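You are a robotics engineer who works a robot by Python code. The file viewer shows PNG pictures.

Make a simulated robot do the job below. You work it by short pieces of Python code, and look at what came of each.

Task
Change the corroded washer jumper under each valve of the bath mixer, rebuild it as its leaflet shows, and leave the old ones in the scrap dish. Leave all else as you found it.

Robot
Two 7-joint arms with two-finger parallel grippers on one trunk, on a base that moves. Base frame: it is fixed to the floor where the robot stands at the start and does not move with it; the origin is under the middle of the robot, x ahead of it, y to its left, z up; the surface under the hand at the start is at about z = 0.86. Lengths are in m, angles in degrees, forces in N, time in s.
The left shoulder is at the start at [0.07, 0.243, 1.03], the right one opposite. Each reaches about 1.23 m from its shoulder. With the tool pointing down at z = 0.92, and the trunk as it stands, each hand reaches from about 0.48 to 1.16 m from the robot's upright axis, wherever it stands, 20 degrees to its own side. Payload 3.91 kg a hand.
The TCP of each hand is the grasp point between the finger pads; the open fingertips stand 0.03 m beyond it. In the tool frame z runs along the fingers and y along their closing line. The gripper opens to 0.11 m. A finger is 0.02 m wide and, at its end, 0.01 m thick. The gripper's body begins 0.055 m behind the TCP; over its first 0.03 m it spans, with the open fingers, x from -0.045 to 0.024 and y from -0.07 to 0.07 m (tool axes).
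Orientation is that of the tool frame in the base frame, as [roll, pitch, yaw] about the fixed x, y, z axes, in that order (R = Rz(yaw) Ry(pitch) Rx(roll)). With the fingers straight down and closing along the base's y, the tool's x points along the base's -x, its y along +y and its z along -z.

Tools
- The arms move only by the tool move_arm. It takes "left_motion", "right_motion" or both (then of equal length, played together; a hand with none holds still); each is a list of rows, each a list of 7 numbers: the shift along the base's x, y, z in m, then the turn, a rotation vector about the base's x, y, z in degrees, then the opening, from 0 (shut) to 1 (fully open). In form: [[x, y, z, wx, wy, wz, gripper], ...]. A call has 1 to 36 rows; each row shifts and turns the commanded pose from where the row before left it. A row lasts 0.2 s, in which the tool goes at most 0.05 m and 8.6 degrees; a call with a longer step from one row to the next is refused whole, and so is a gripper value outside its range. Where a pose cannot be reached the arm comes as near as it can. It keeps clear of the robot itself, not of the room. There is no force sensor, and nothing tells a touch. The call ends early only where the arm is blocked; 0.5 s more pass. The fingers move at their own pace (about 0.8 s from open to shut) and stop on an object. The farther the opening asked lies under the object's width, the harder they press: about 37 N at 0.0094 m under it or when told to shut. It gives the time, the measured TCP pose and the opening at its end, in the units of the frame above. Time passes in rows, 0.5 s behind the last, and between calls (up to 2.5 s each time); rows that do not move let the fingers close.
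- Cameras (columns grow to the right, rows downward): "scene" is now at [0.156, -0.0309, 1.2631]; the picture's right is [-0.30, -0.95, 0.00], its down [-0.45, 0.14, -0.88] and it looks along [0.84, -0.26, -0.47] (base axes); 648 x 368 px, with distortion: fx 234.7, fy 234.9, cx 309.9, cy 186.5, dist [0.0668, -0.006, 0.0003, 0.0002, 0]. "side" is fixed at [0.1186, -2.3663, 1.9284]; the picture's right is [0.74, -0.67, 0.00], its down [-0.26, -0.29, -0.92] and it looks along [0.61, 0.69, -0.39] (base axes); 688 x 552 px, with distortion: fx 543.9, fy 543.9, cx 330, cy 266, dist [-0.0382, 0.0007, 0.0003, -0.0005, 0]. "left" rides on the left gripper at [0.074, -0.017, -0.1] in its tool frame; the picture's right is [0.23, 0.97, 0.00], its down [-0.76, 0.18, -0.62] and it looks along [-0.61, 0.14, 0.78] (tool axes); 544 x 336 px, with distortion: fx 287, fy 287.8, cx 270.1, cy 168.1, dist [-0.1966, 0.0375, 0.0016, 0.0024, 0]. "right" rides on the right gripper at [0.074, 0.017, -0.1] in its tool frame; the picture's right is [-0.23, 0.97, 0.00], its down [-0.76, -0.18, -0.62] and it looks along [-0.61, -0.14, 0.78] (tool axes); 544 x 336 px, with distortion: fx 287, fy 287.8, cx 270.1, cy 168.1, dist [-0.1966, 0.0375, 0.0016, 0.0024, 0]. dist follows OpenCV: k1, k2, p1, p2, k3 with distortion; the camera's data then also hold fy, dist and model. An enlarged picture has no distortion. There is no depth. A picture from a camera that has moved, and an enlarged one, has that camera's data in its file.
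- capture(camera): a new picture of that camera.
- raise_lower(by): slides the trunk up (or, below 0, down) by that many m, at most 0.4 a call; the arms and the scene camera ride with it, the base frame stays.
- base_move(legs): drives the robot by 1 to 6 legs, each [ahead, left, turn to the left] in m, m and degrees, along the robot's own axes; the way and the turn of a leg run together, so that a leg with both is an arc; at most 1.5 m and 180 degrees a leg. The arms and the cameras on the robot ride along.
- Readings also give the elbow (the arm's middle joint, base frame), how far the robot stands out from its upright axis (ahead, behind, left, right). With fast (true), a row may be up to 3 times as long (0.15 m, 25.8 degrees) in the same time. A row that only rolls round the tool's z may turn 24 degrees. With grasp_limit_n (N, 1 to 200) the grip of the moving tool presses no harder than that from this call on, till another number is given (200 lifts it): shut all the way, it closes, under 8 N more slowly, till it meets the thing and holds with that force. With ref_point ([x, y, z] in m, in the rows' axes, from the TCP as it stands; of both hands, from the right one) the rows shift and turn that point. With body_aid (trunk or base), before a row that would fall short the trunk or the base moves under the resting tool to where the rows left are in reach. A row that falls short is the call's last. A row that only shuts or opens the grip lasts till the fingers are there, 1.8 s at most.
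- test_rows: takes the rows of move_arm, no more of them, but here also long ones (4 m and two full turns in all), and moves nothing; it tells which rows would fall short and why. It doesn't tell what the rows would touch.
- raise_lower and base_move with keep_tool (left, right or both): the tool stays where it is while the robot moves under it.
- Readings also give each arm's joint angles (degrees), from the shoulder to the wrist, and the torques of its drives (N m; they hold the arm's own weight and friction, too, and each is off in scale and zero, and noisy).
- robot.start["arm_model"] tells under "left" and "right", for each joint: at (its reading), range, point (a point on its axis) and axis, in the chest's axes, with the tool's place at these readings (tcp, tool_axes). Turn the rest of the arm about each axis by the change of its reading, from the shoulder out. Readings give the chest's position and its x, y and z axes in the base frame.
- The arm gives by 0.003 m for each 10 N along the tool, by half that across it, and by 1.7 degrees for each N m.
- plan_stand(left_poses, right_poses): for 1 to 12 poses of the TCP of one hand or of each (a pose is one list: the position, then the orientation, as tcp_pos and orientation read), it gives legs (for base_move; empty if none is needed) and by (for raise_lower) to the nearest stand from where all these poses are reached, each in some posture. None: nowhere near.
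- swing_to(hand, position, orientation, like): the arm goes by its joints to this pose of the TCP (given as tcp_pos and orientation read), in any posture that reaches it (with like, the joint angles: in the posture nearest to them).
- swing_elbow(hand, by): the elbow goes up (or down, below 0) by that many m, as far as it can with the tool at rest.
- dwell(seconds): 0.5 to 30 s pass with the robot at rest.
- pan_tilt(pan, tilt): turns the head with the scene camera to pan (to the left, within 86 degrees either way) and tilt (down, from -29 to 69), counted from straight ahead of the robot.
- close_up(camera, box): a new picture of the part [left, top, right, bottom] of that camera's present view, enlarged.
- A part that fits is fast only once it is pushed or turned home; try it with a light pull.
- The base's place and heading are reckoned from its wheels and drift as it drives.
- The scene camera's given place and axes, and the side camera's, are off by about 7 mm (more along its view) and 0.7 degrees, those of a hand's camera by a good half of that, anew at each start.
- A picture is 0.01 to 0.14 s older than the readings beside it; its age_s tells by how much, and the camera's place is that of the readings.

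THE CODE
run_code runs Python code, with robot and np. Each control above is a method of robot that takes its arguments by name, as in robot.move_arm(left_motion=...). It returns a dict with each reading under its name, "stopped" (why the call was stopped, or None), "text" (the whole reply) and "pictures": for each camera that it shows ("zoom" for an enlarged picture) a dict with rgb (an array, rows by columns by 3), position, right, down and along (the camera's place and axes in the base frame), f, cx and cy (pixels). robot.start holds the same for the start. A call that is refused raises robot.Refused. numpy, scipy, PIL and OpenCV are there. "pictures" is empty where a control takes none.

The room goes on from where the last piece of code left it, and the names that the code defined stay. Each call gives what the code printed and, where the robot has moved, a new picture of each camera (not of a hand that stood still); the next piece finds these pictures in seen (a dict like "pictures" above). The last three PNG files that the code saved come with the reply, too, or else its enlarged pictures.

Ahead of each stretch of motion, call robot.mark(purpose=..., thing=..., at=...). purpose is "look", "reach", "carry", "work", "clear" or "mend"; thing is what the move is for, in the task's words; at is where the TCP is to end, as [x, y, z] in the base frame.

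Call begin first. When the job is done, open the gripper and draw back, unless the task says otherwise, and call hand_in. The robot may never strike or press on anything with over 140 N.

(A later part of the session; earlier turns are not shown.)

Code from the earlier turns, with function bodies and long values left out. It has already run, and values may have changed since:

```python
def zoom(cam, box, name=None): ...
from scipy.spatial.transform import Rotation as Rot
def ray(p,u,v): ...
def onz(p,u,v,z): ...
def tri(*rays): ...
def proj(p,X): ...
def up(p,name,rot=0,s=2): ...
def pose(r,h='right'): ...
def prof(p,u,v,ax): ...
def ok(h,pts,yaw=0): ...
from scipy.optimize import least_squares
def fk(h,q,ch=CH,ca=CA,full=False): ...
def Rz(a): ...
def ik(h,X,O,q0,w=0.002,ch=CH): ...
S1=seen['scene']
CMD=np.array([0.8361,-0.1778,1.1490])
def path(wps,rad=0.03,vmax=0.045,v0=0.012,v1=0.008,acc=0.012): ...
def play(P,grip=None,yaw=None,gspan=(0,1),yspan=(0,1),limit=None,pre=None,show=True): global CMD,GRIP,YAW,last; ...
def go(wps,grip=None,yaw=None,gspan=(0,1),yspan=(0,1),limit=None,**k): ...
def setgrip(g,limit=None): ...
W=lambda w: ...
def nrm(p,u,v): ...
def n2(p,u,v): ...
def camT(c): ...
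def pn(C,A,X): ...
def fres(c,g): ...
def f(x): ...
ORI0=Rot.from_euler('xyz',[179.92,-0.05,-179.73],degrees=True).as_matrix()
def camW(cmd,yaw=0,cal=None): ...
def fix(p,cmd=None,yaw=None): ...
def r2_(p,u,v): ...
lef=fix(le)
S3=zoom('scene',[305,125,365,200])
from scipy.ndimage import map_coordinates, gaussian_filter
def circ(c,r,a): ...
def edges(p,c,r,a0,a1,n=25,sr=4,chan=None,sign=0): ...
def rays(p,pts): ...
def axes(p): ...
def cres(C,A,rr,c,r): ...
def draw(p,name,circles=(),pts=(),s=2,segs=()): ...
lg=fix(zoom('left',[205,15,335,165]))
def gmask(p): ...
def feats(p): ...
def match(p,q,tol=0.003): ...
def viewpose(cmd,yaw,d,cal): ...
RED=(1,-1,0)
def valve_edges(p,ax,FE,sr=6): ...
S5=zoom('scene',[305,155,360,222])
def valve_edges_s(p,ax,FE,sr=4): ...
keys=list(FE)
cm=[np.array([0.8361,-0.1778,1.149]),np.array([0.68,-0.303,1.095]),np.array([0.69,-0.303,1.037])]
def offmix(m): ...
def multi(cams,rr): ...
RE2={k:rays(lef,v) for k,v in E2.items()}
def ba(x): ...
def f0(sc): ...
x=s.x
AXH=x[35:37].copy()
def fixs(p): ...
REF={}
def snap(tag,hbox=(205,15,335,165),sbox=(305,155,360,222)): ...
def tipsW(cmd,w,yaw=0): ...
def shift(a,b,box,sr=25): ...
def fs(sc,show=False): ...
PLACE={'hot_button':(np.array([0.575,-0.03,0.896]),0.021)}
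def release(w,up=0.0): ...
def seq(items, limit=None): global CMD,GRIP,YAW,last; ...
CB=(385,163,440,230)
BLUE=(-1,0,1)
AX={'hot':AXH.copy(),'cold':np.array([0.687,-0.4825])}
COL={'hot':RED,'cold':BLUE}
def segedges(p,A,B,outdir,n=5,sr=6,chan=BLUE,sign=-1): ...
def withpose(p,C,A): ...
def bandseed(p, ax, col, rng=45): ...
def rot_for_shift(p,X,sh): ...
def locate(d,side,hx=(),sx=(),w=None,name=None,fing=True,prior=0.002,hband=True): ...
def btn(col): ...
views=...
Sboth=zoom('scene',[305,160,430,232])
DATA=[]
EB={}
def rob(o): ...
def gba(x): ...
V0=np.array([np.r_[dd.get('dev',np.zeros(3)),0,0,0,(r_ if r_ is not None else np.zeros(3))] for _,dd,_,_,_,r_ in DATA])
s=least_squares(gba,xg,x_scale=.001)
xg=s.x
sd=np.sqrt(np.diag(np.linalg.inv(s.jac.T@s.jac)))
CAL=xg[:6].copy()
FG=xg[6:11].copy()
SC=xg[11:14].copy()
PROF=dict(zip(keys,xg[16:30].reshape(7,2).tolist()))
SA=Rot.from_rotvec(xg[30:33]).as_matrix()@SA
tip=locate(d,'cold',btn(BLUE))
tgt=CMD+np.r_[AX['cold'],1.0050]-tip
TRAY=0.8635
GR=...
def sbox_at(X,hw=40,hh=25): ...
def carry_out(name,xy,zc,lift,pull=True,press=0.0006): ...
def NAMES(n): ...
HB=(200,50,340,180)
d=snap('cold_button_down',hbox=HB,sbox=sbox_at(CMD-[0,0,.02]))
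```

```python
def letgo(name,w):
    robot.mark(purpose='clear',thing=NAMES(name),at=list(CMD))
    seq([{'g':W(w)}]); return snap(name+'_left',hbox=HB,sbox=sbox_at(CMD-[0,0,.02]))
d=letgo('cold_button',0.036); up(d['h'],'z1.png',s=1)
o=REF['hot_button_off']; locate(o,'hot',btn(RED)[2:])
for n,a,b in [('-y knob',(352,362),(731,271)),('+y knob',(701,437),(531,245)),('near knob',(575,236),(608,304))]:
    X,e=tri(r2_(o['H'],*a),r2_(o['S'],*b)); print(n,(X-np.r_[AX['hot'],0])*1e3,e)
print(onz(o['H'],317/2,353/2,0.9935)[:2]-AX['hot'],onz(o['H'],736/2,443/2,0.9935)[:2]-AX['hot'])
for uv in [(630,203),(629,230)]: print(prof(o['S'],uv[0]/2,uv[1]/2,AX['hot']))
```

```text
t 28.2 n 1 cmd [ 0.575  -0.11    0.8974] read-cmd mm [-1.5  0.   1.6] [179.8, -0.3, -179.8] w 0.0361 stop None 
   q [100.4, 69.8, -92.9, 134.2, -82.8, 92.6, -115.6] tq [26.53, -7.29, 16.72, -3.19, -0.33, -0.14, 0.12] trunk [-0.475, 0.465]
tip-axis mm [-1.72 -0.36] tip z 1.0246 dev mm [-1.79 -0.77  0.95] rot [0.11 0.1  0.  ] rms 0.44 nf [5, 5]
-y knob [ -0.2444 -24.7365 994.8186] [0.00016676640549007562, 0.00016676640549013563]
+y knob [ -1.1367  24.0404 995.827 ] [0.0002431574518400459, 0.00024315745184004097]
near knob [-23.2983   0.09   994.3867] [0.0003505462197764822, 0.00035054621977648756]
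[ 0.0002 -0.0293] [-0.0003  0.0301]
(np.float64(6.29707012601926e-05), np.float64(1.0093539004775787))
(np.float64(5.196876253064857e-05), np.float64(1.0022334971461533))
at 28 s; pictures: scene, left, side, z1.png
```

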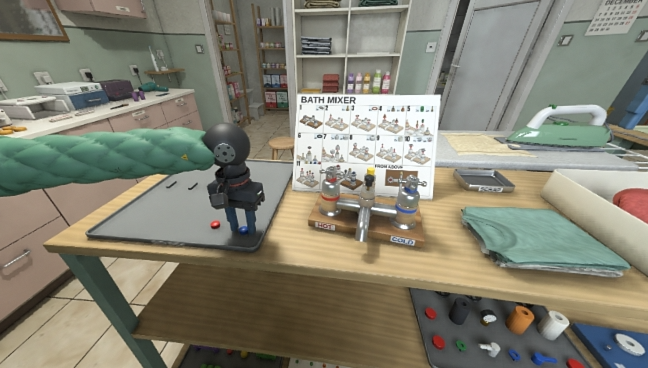

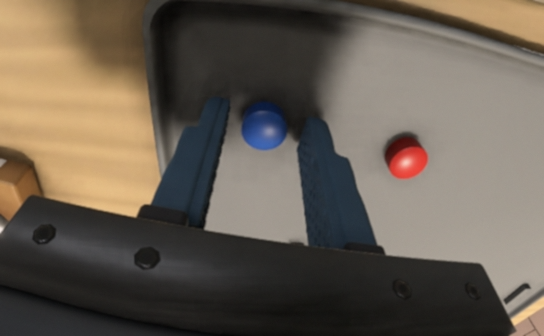

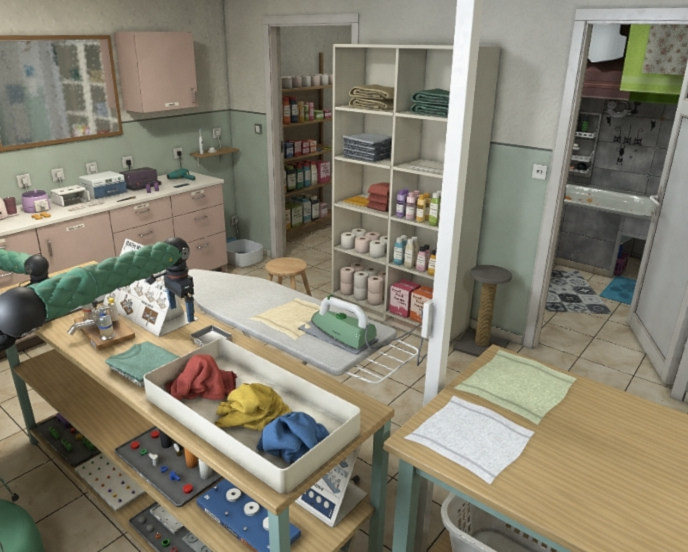

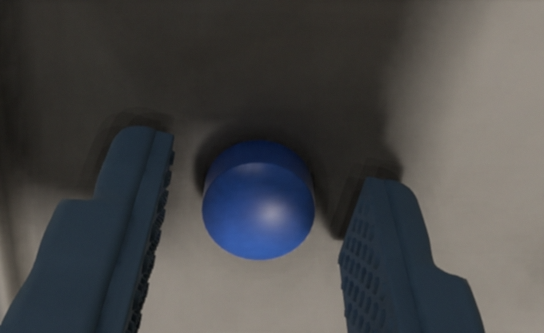

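```python
SB={'hot':(305,155,360,222),'cold':CB}
def reach_valve(name,tipz,w,zc,dxy=(0.0008,0.0003),lift=0.03,gs=(0.15,0.7)):
    side=name.split('_')[0]; ax=AX[side]+dxy; c=CMD.copy(); z=tipz+0.03
    robot.mark(purpose='reach',thing=NAMES(name),at=[*ax,z])
    mid=np.array([c[0]+0.15*(ax[0]-c[0]),c[1]+0.3*(ax[1]-c[1]),zc])
    seq([{'wps':[c+[0,0,lift+0.04],mid,(*ax,zc),(*ax,z)],'g':W(w),'gs':gs,'k':dict(rad=[0.04,0.07,max(min(0.03,zc-z-0.025),0.005)],v1=0.006)}])
    return snap(name+'_pre',sbox=SB[side])
d=reach_valve('hot_handle',0.9855,0.074,1.075)
hubs=lambda col:[(*PROF['hband'],205,250,col,1)]
locate(d,'hot',hubs(RED),name=('z1.png','z2.png'))
```

```text
t 31.9 n 13 cmd [ 0.692  -0.3019  1.0155] read-cmd mm [-0.6 -0.2 -2.1] [-179.9, -0.2, -179.8] w 0.0739 stop None 
   q [106.7, 42.3, -89.2, 115.1, -73.9, 95.4, -106.3] tq [41.96, -6.89, 17.98, -4.04, -0.33, 0.25, 0.22] trunk [-0.475, 0.465]
tip-axis mm [ 1.68 -1.15] tip z 0.9831 dev mm [ 0.91 -1.49 -2.37] rot [-0.17  0.3  -0.03] rms 0.50 nf [5, 5]
at 32 s; pictures: scene, left, side, z1.png, z2.png
```

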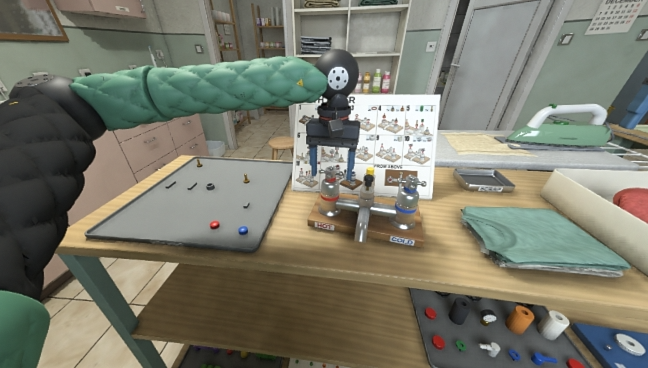

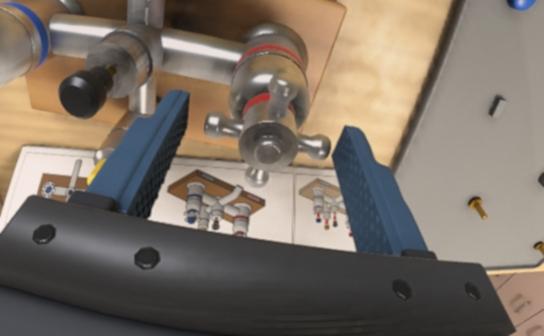

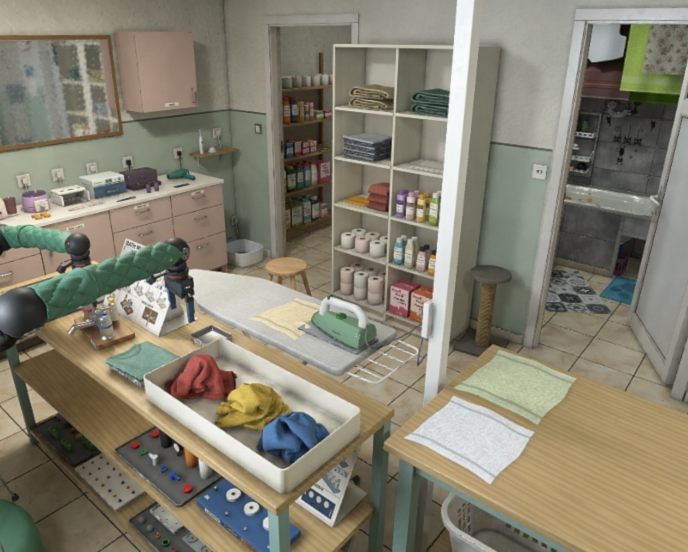

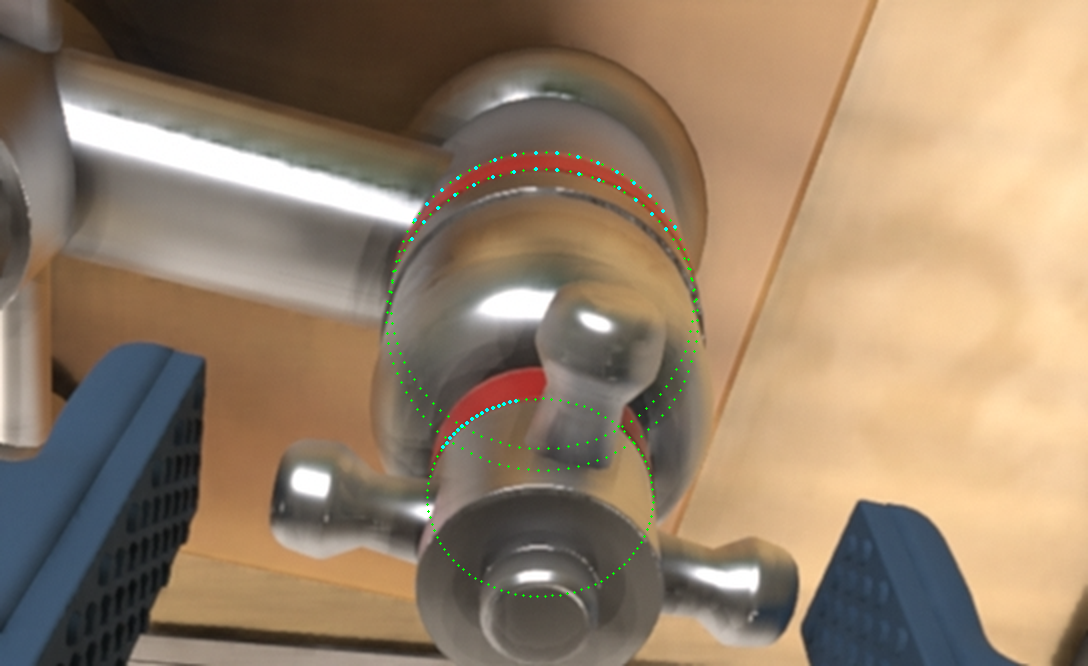

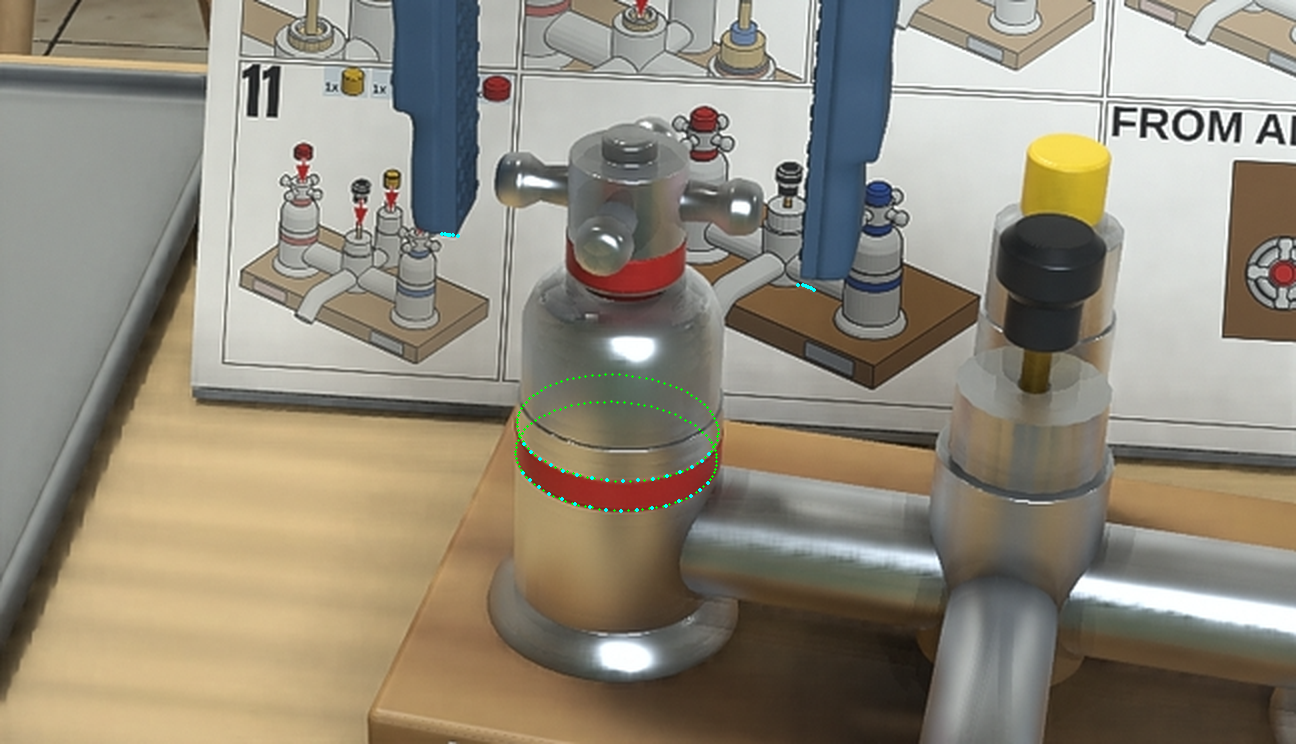

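```python
def segedges(p,A,B,outdir,n=5,sr=6,chan=BLUE,sign=-1):
    im=gaussian_filter(np.clip(p['rgb'].astype(float)@np.array(chan,float),3,60),0.8); out=[]
    a,b=proj(p,A),proj(p,B); t=(b-a)/np.linalg.norm(b-a); nn=np.array([t[1],-t[0]])
    if nn@(proj(p,A+outdir*1e-3)-a)<0: nn=-nn
    for f in np.linspace(0,1,n):
        u=a+f*(b-a); s=np.arange(-sr,sr+.01,.25); pts=u+s[:,None]*nn
        if pts.min()<1 or pts[:,0].max()>im.shape[1]-2 or pts[:,1].max()>im.shape[0]-2: continue
        g=gaussian_filter(sign*np.gradient(map_coordinates(im,[pts[:,1],pts[:,0]],order=1)),1.5); i=int(g.argmax())
        if 0<i<len(s)-1 and g[i]>0.8:
            den=g[i-1]-2*g[i]+g[i+1]; out.append(u+(s[i]+.25*(0.5*(g[i-1]-g[i+1])/den if den<0 else 0))*nn)
    return np.reshape(out,(-1,2))
tip=locate(d,'hot',hubs(RED),name=('z1.png','z2.png'))
for n,sd_,c in (('hot_button_seated','hot',RED),('cold_button_seated','cold',BLUE)): locate(REF[n],sd_,btn(c))
import os; os.remove('z1.png')
```

```text
tip-axis mm [ 1.06 -1.29] tip z 0.9847 dev mm [ 0.28 -1.63 -0.84] rot [-0.1  -0.    0.01] rms 0.40 nf [5, 5]
tip-axis mm [-1.34  0.14] tip z 1.0059 dev mm [-1.41 -0.28  0.24] rot [0.16 0.13 0.01] rms 0.57 nf [5, 5]
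tip-axis mm [-0.74  0.18] tip z 1.0076 dev mm [-1.24  0.24  1.62] rot [0.15 0.13 0.02] rms 0.56 nf [5, 5]
at 32 s; pictures: z2.png
```

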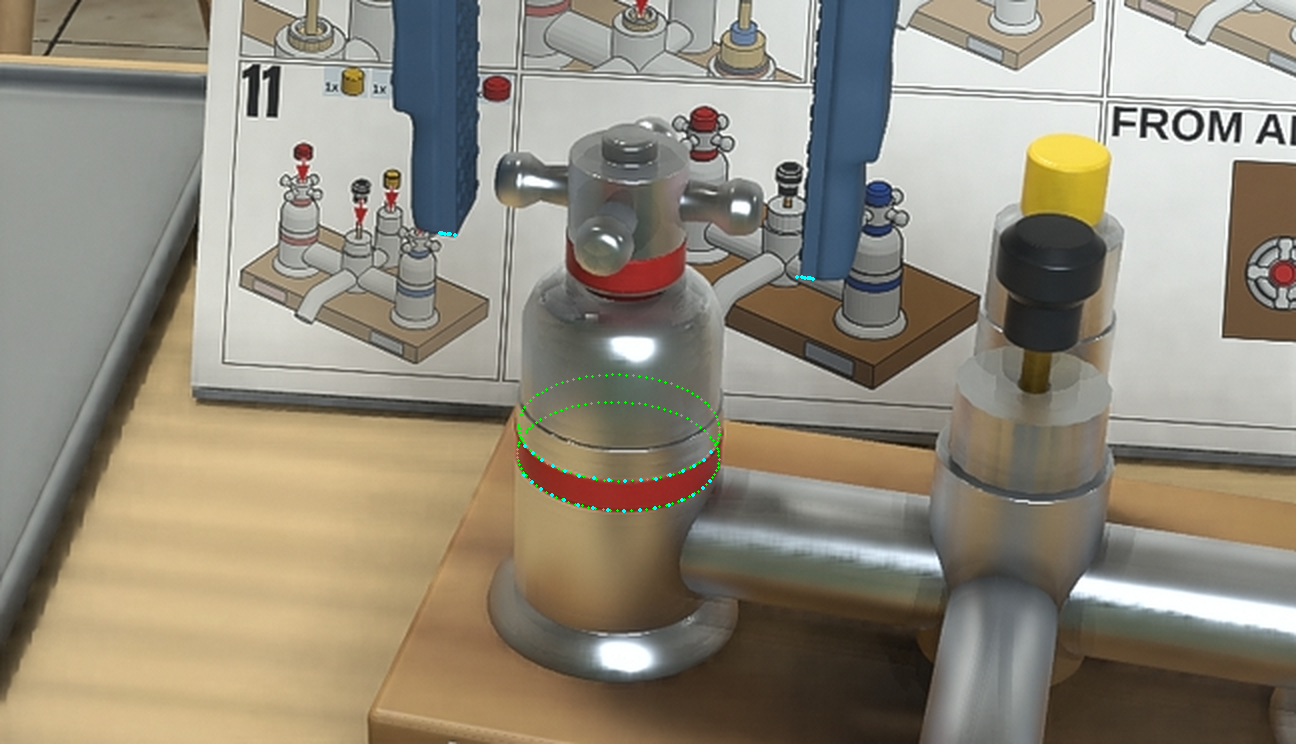

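```python
HV=(190,20,350,190)
def grip_at(name,w,delta,hx=(),limit=None,nm=None,**k):
    side=name.split('_')[0]
    if np.abs(delta).max()>0.0004: seq([{'P':[CMD+delta],'g':W(w)},{'P':[CMD+delta],'g':W(w)},{'g':0}],limit=limit)
    else: seq([{'g':0}],limit=limit)
    d=snap(name+'_seated',hbox=HV,sbox=SB[side]); locate(d,side,hx,name=nm,**k); return d
d=grip_at('hot_handle',0.066,np.array([-0.0007,0.0012,0]),hubs(RED))
up(d['h'],'z1.png')
robot.mark(purpose='work',thing=NAMES('hot_handle'),at=list(CMD+[0,0,0.028]))
play([CMD+[0,0,z] for z in (0.002,0.006,0.012,0.020,0.028)])
d=snap('hot_handle_off',hbox=HV,sbox=(305,148,360,222)); up(d['h'],'z2.png'); up(d['s'],'z3.png')
```

```text
t 33.4 n 3 cmd [ 0.6913 -0.3007  1.0155] read-cmd mm [-0.7  0.8  0. ] [-179.8, 0.0, -179.8] w 0.057 stop None 
   q [106.7, 42.5, -89.0, 115.4, -74.0, 95.4, -106.3] tq [42.42, -3.37, 20.04, -3.99, -0.18, 0.74, 0.05] trunk [-0.475, 0.465]
tip-axis mm [-0.   0.1] tip z 0.9853 dev mm [-0.08 -1.44 -0.24] rot [-0.01 -0.16  0.01] rms 0.39 nf [5, 5]
t 34.8 n 5 cmd [ 0.6913 -0.3007  1.0435] read-cmd mm [-1.   2.4  2.7] [179.9, -0.1, -179.7] w 0.0572 stop None 
   q [108.6, 42.2, -88.3, 114.1, -71.9, 97.0, -106.8] tq [41.32, -5.41, 18.23, -5.13, -0.32, 0.09, -0.01] trunk [-0.475, 0.465]
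at 35 s; pictures: scene, left, side, z1.png, z2.png, z3.png
```

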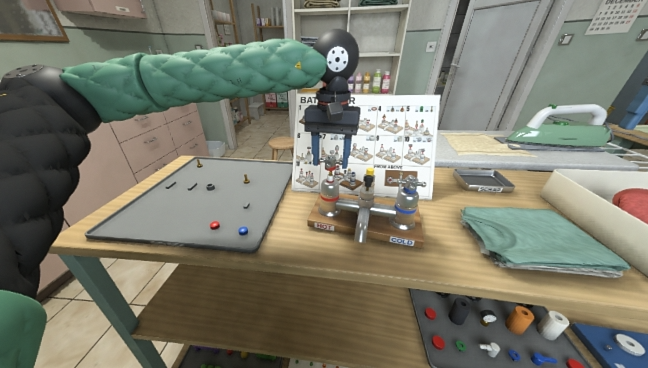

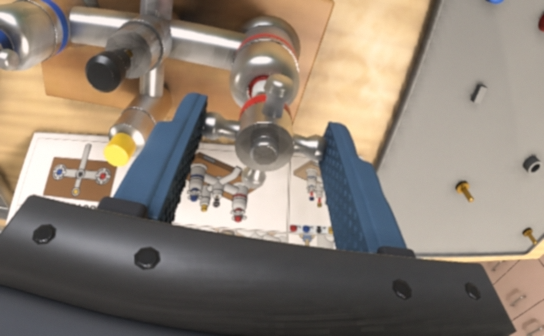

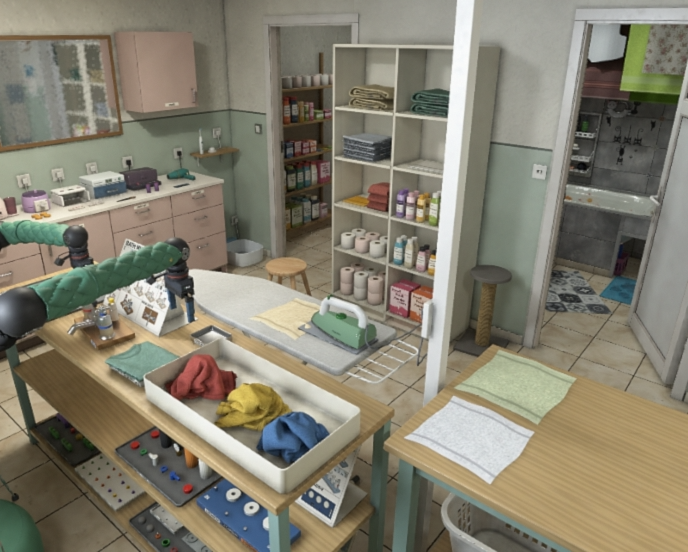

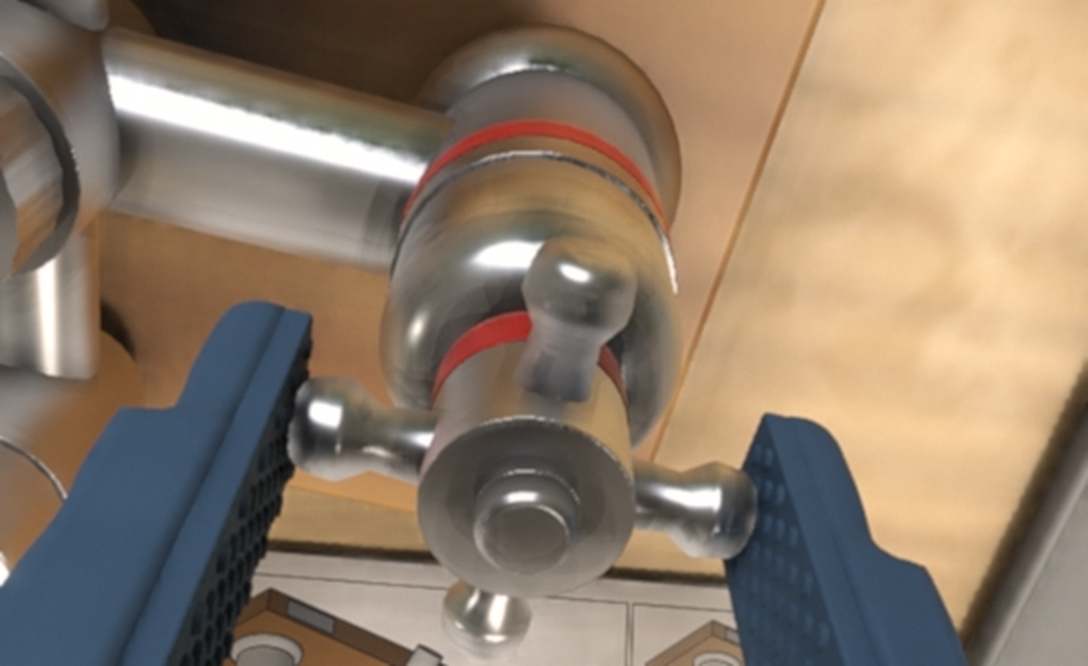

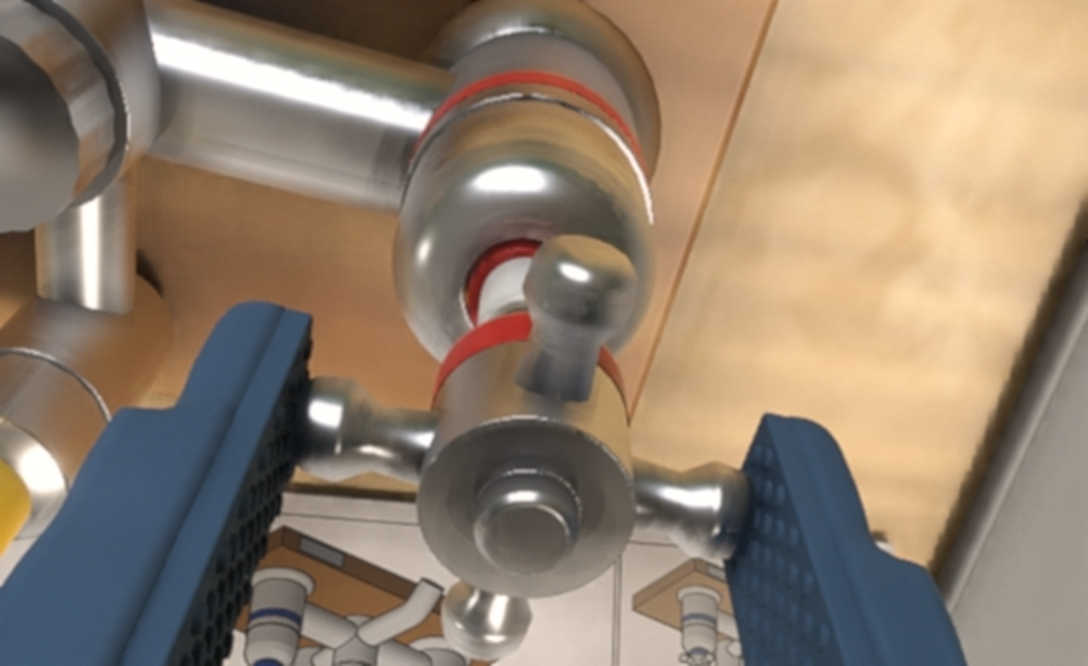

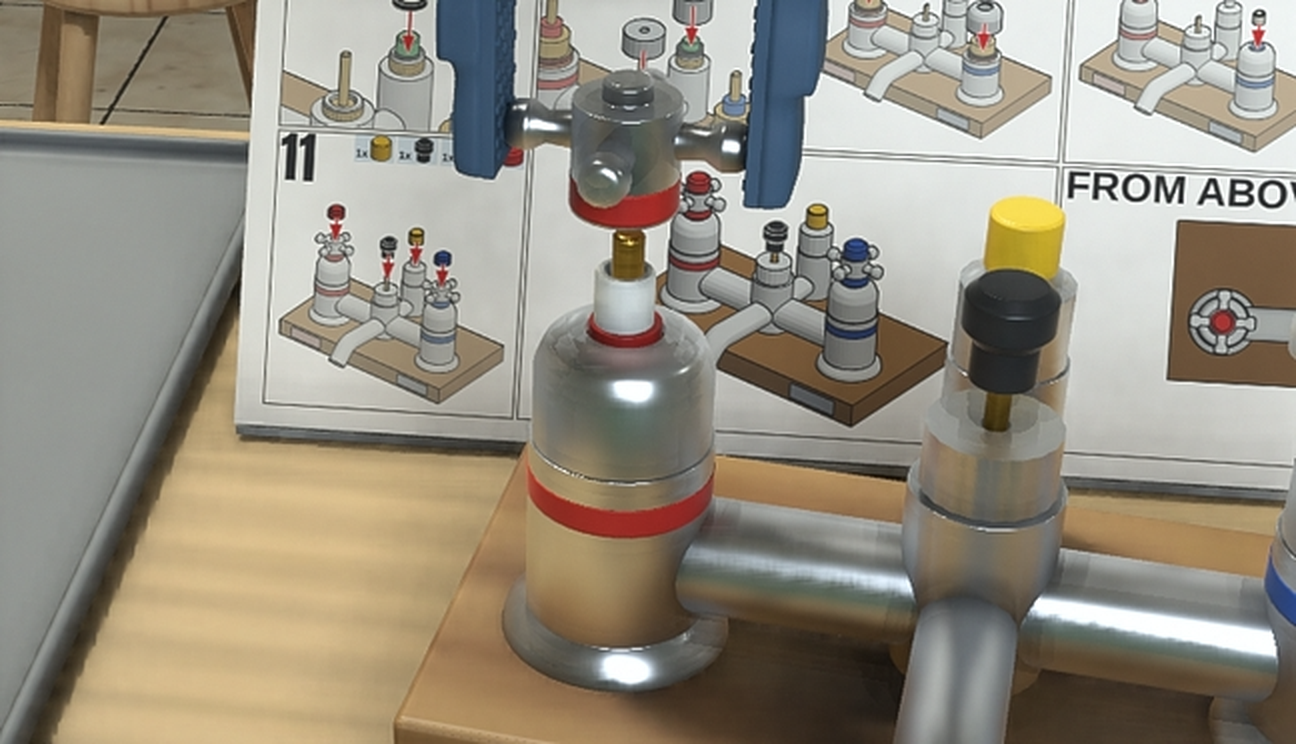

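```python
o=d; locate(o,'hot')
for n,uv in [('spindle top',(629,234)),('sleeve top',(626,270)),('gland top',(625,325)),('sleeve L',(595,272)),('sleeve R',(656,274)),('gland L',(588,326)),('gland R',(664,330)),('spindle L',(612,250)),('spindle R',(644,252))]: print(n,np.round(prof(o['S'],(uv[0]-.5)/2,(uv[1]-.5)/2,AX['hot']),4))
GR['hot_handle']=dict(off=REF['hot_handle_seated']['tip']-np.r_[AX['hot'],0.9772])
carry_out('hot_handle',(0.632,0.0),1.065,0.005,pull=False,press=0.0015)
d=snap('hot_handle_down',hbox=HB,sbox=sbox_at(CMD-[0,0,.02]))
d2=letgo('hot_handle',0.072); up(d['h'],'z1.png',s=1); up(d2['h'],'z2.png',s=1); up(d2['s'],'z3.png',s=1)
print(shift(d['h'],d2['h'],(205,190,320,310)))
```

```text
tip-axis mm [0.18 1.74] tip z 1.0151 dev mm [0.1  0.2  1.56] rot [-0.   -0.03  0.01] rms 0.49 nf [5, 5]
spindle top [0.0002 0.9996]
sleeve top [0.0003 0.9899]
gland top [0.0001 0.9748]
sleeve L [0.0077 0.9892]
sleeve R [0.007  0.9891]
gland L [0.0091 0.9743]
gland R [0.0094 0.9739]
spindle L [0.0038 0.9952]
spindle R [0.0039 0.995 ]
t 37.7 n 13 cmd [0.632  0.     0.9001] read-cmd mm [-2.4  4.4  2.3] [179.9, 0.0, -179.8] w 0.0572 stop None 
   q [99.9, 76.5, -92.7, 124.1, -84.5, 94.3, -132.3] tq [24.61, -8.83, 15.1, -0.71, -0.12, -0.02, 0.02] trunk [-0.475, 0.465]
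t 39.2 n 1 cmd [0.632  0.     0.9001] read-cmd mm [-2.2  2.6  1.3] [179.9, -0.1, -179.8] w 0.0723 stop None 
   q [99.8, 76.3, -92.7, 124.1, -84.6, 94.2, -132.1] tq [27.16, -7.83, 19.3, -2.87, -0.16, 0.21, -0.02] trunk [-0.475, 0.465]
(array([11.9758,  5.4468]), np.float32(0.95264316))
at 39 s; pictures: scene, left, side, z1.png, z2.png, z3.png
```

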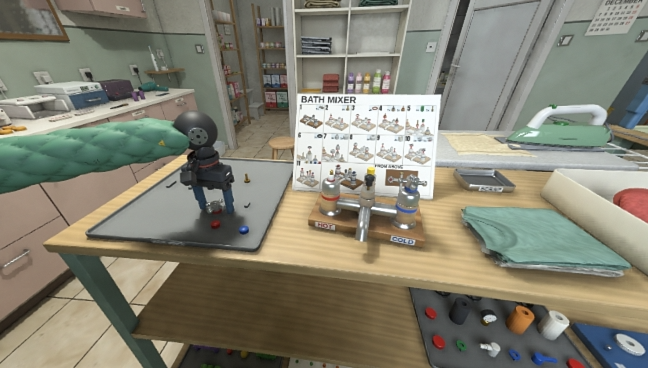

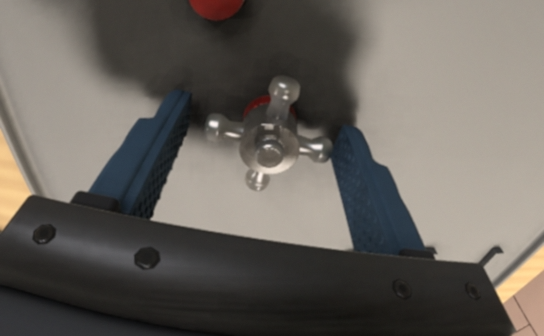

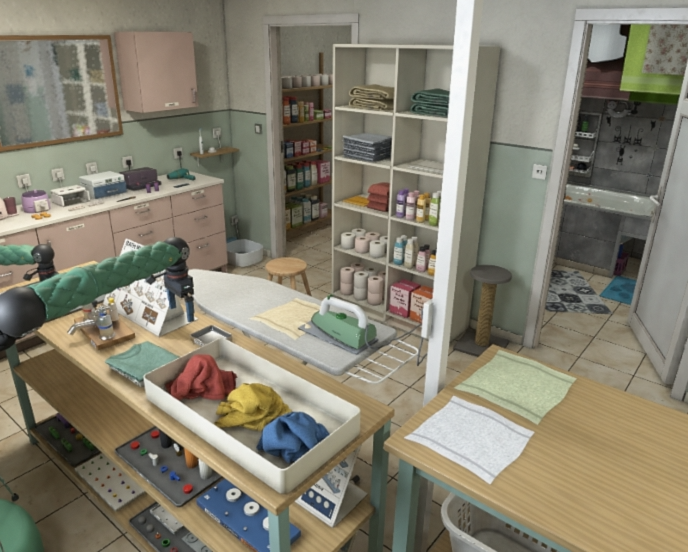

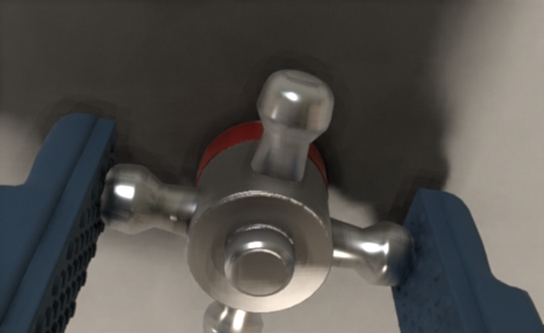

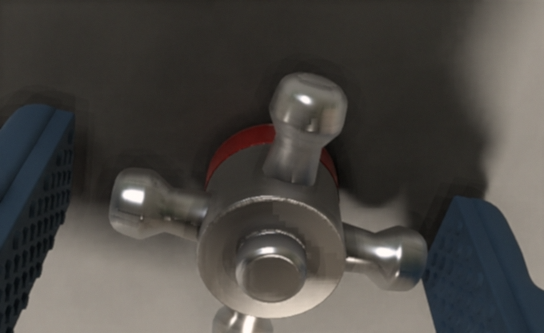

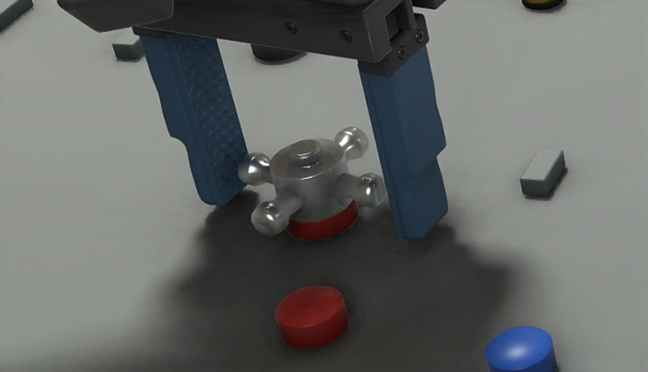

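```python
d=reach_valve('cold_handle',0.9858,0.074,1.075,dxy=(0.0003,0.0006))
tip=locate(d,'cold',hubs(BLUE),name=('z1.png','z2.png'))
```

```text
t 43.9 n 18 cmd [ 0.6905 -0.4817  1.0158] read-cmd mm [-0.4  1.1  1.3] [179.9, 0.0, -179.7] w 0.0743 stop None 
   q [107.2, 23.8, -89.5, 107.2, -73.3, 92.4, -96.1] tq [46.41, -2.58, 19.2, -5.92, -0.34, 0.11, 0.0] trunk [-0.475, 0.465]
tip-axis mm [1.93 0.75] tip z 0.9864 dev mm [1.65 0.11 0.59] rot [ 0.15 -0.09  0.  ] rms 0.40 nf [5, 5]
at 44 s; pictures: scene, left, side, z1.png, z2.png
```

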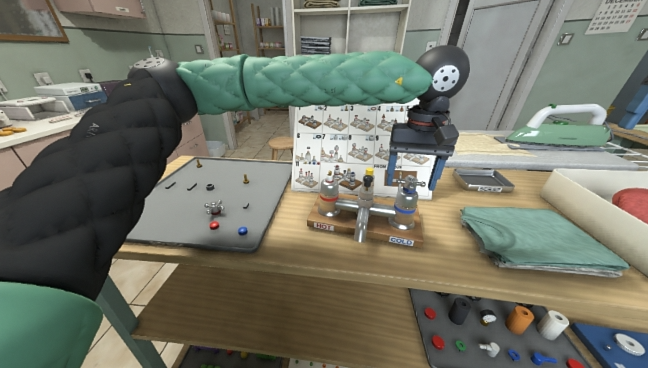

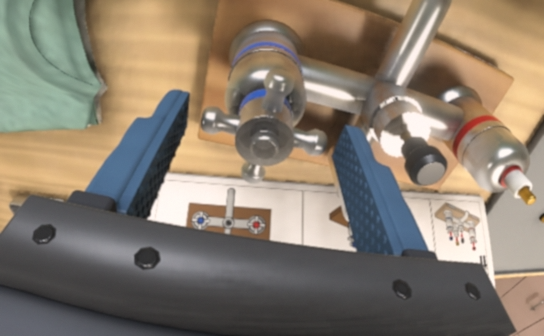

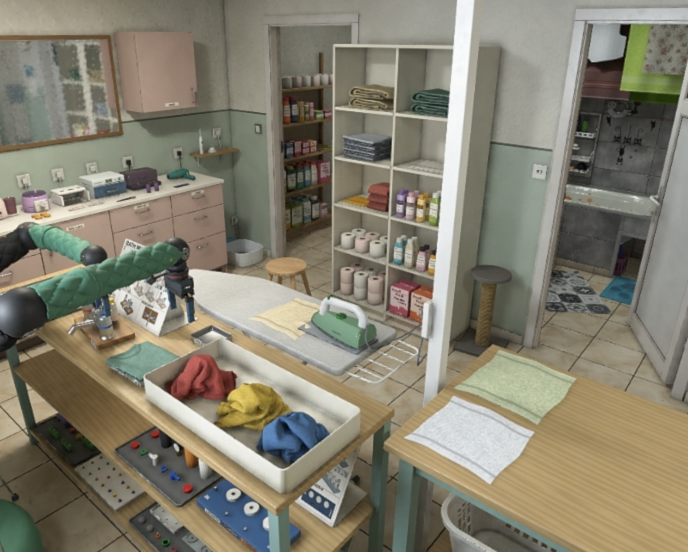

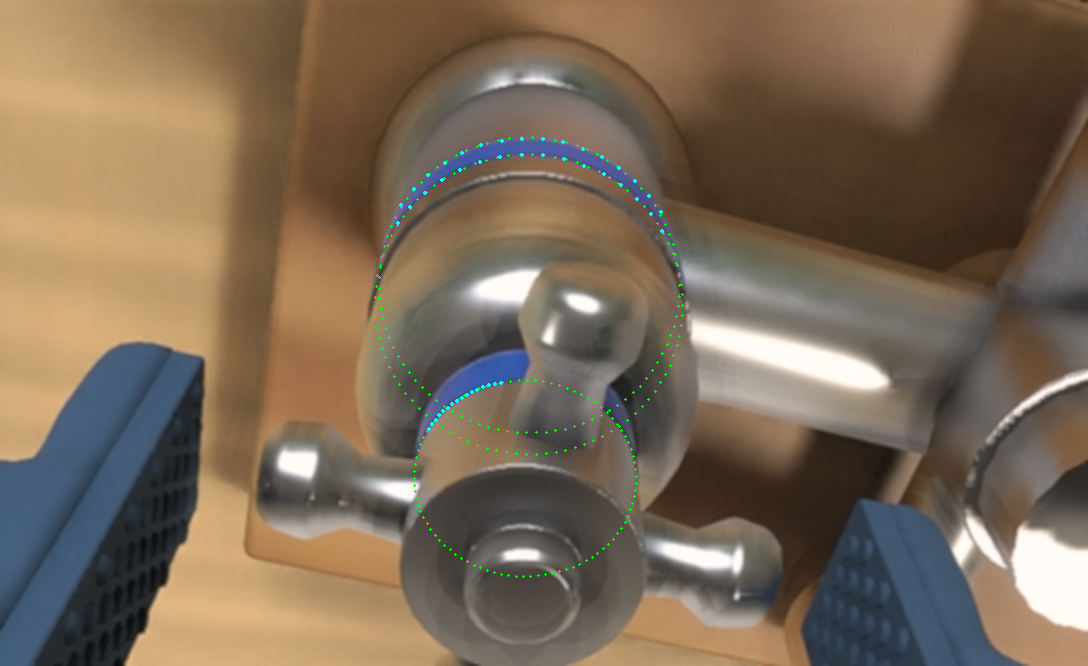

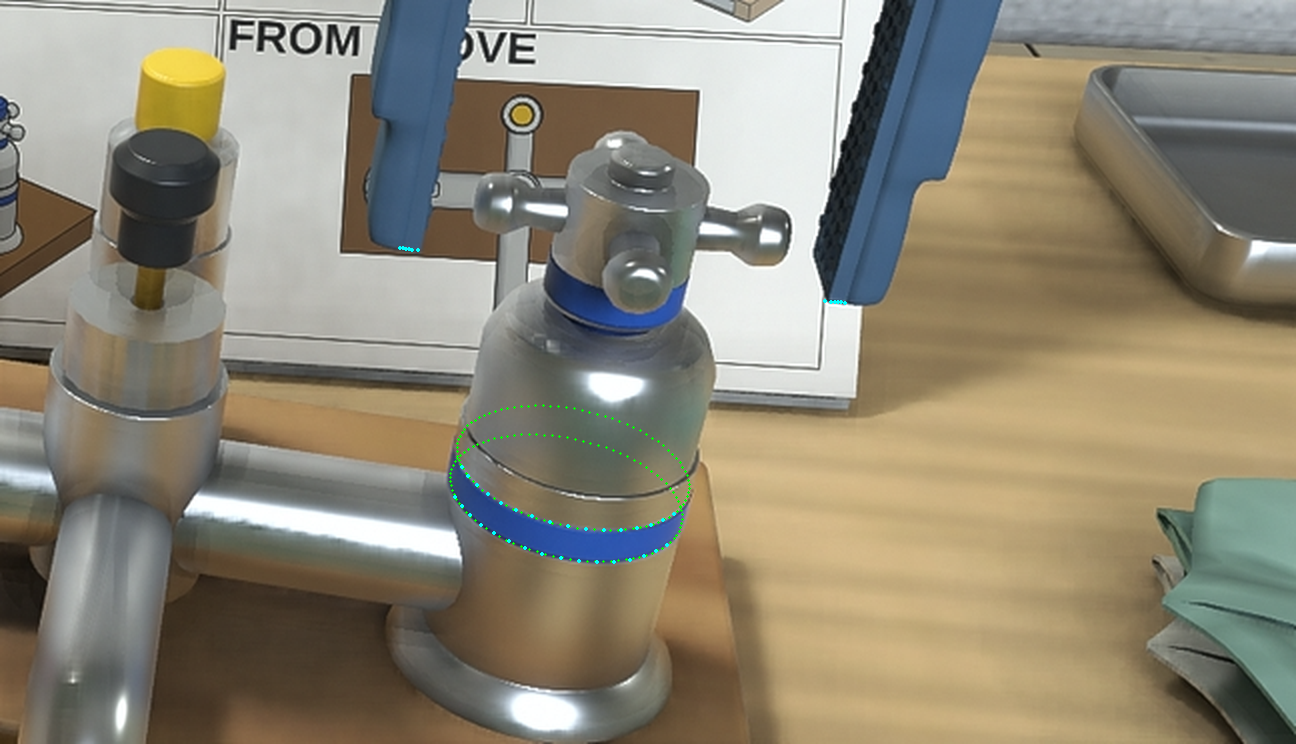

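```python
def carry_out(name,xy,zc,lift,pull=True,press=0.001):
    z=TRAY+GR[name]['off'][2]+0.03-press; c=CMD.copy(); PLACE[name]=(np.array([*xy,z]),last['left_grip_width'])
    robot.mark(purpose='carry',thing=NAMES(name),at=[*xy,z])
    its=[{'P':[c+[0,0,dz] for dz in (0.002,0.006,0.013)]}] if pull else []
    mid=np.array([xy[0]+0.15*(c[0]-xy[0]),xy[1]+0.3*(c[1]-xy[1]),zc])
    its.append({'wps':[(c[0],c[1],zc),mid,(*xy,z+0.075),(*xy,z+0.008)],'k':dict(rad=[max(zc-c[2]-lift,0.005),0.07,0.03],v0=0.014,v1=0.010)})
    its.append({'P':[np.array([*xy,z+0.003]),np.array([*xy,z])]})
    seq(its)
d=grip_at('cold_handle',0.066,np.array([-0.0016,-0.0007,-0.0006]),hubs(BLUE))
GR['cold_handle']=dict(off=d['tip']-np.r_[AX['cold'],0.9772])
assert 0.055<d['w']<0.06
carry_out('cold_handle',(0.632,-0.095),1.09,0.04)
d=snap('cold_handle_down',hbox=HB,sbox=sbox_at(CMD-[0,0,.02])); up(d['h'],'z1.png',s=1); up(d['s'],'z2.png',s=1)
```

```text
t 45.2 n 3 cmd [ 0.6889 -0.4824  1.0152] read-cmd mm [-1.5  2.2  1.3] [179.8, -0.1, -179.7] w 0.0574 stop None 
   q [107.2, 23.7, -89.5, 107.2, -73.2, 92.5, -95.9] tq [45.91, -2.54, 18.63, -5.45, -0.2, -0.16, 0.1] trunk [-0.475, 0.465]
tip-axis mm [0.33 0.19] tip z 0.9860 dev mm [1.65 0.25 0.8 ] rot [ 0.19 -0.01  0.01] rms 0.38 nf [5, 5]
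t 49.6 n 20 cmd [ 0.632  -0.095   0.9013] read-cmd mm [-1.5  2.5  2.2] [179.8, -0.1, -179.7] w 0.0571 stop None 
   q [100.8, 67.8, -93.5, 126.9, -83.2, 92.7, -120.7] tq [28.52, -8.58, 19.43, -1.39, -0.21, -0.28, -0.14] trunk [-0.475, 0.465]
at 50 s; pictures: scene, left, side, z1.png, z2.png
```

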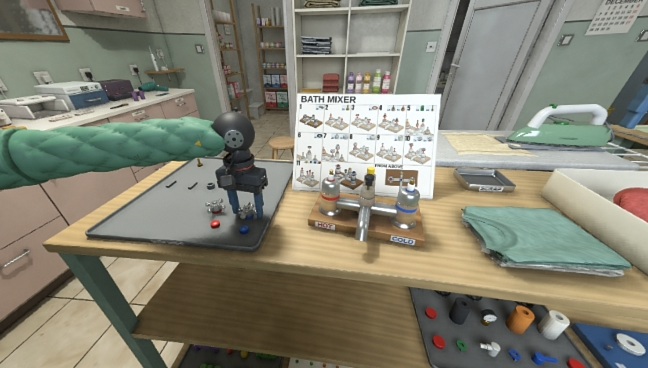

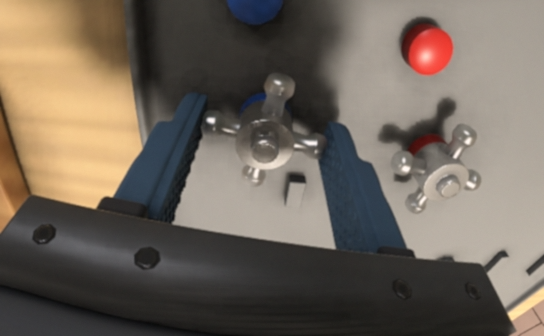

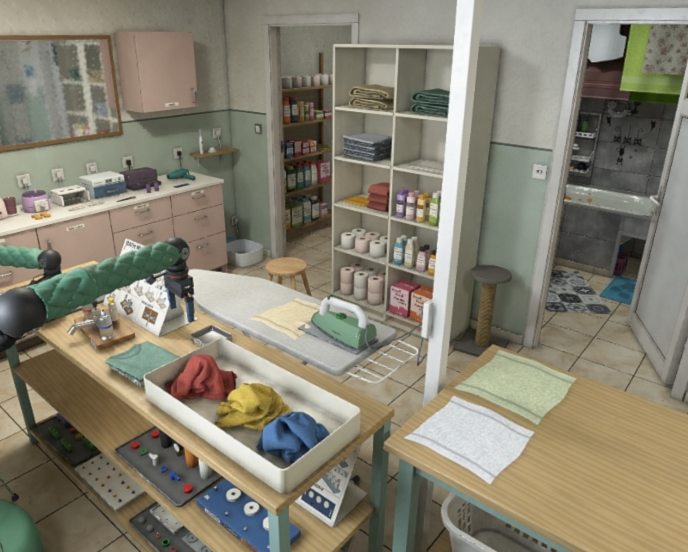

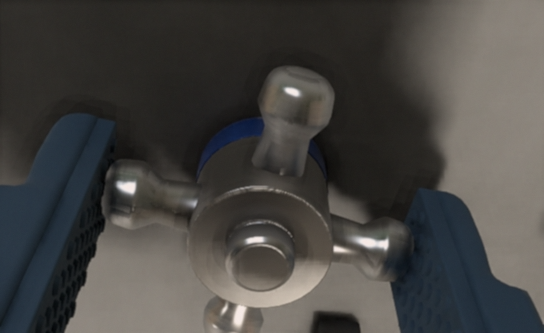

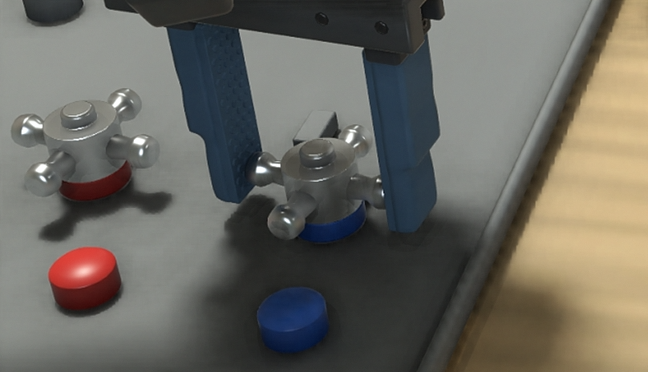

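```python
d2=letgo('cold_handle',0.072); print(shift(d['h'],d2['h'],(205,190,320,310)))
d=reach_valve('hot_sleeve',0.9795,0.028,1.065,dxy=(0.0002,0.001),gs=(0.3,0.8))
tip=locate(d,'hot',name=('z1.png','z2.png'))
```

```text
t 50.8 n 1 cmd [ 0.632  -0.095   0.9013] read-cmd mm [0.1 1.4 0.5] [179.8, -0.2, -179.7] w 0.072 stop None 
   q [100.6, 67.6, -93.5, 126.8, -83.3, 92.6, -120.6] tq [32.16, -8.15, 17.97, -2.18, -0.48, -0.15, 0.13] trunk [-0.475, 0.465]
(array([7.6775, 1.1393]), np.float32(0.95902526))
t 54.2 n 12 cmd [ 0.6914 -0.3012  1.0095] read-cmd mm [-1.4  0.3  2. ] [180.0, 0.1, -179.6] w 0.0283 stop None 
   q [106.1, 42.5, -88.9, 115.7, -74.6, 95.3, -105.8] tq [41.32, -6.22, 18.42, -4.05, -0.62, -0.04, -0.06] trunk [-0.475, 0.465]
tip-axis mm [ 0.29 -0.28] tip z 0.9810 dev mm [ 0.11 -1.33  1.51] rot [-0.03  0.01  0.01] rms 0.33 nf [5, 5]
at 54 s; pictures: scene, left, side, z1.png, z2.png
```

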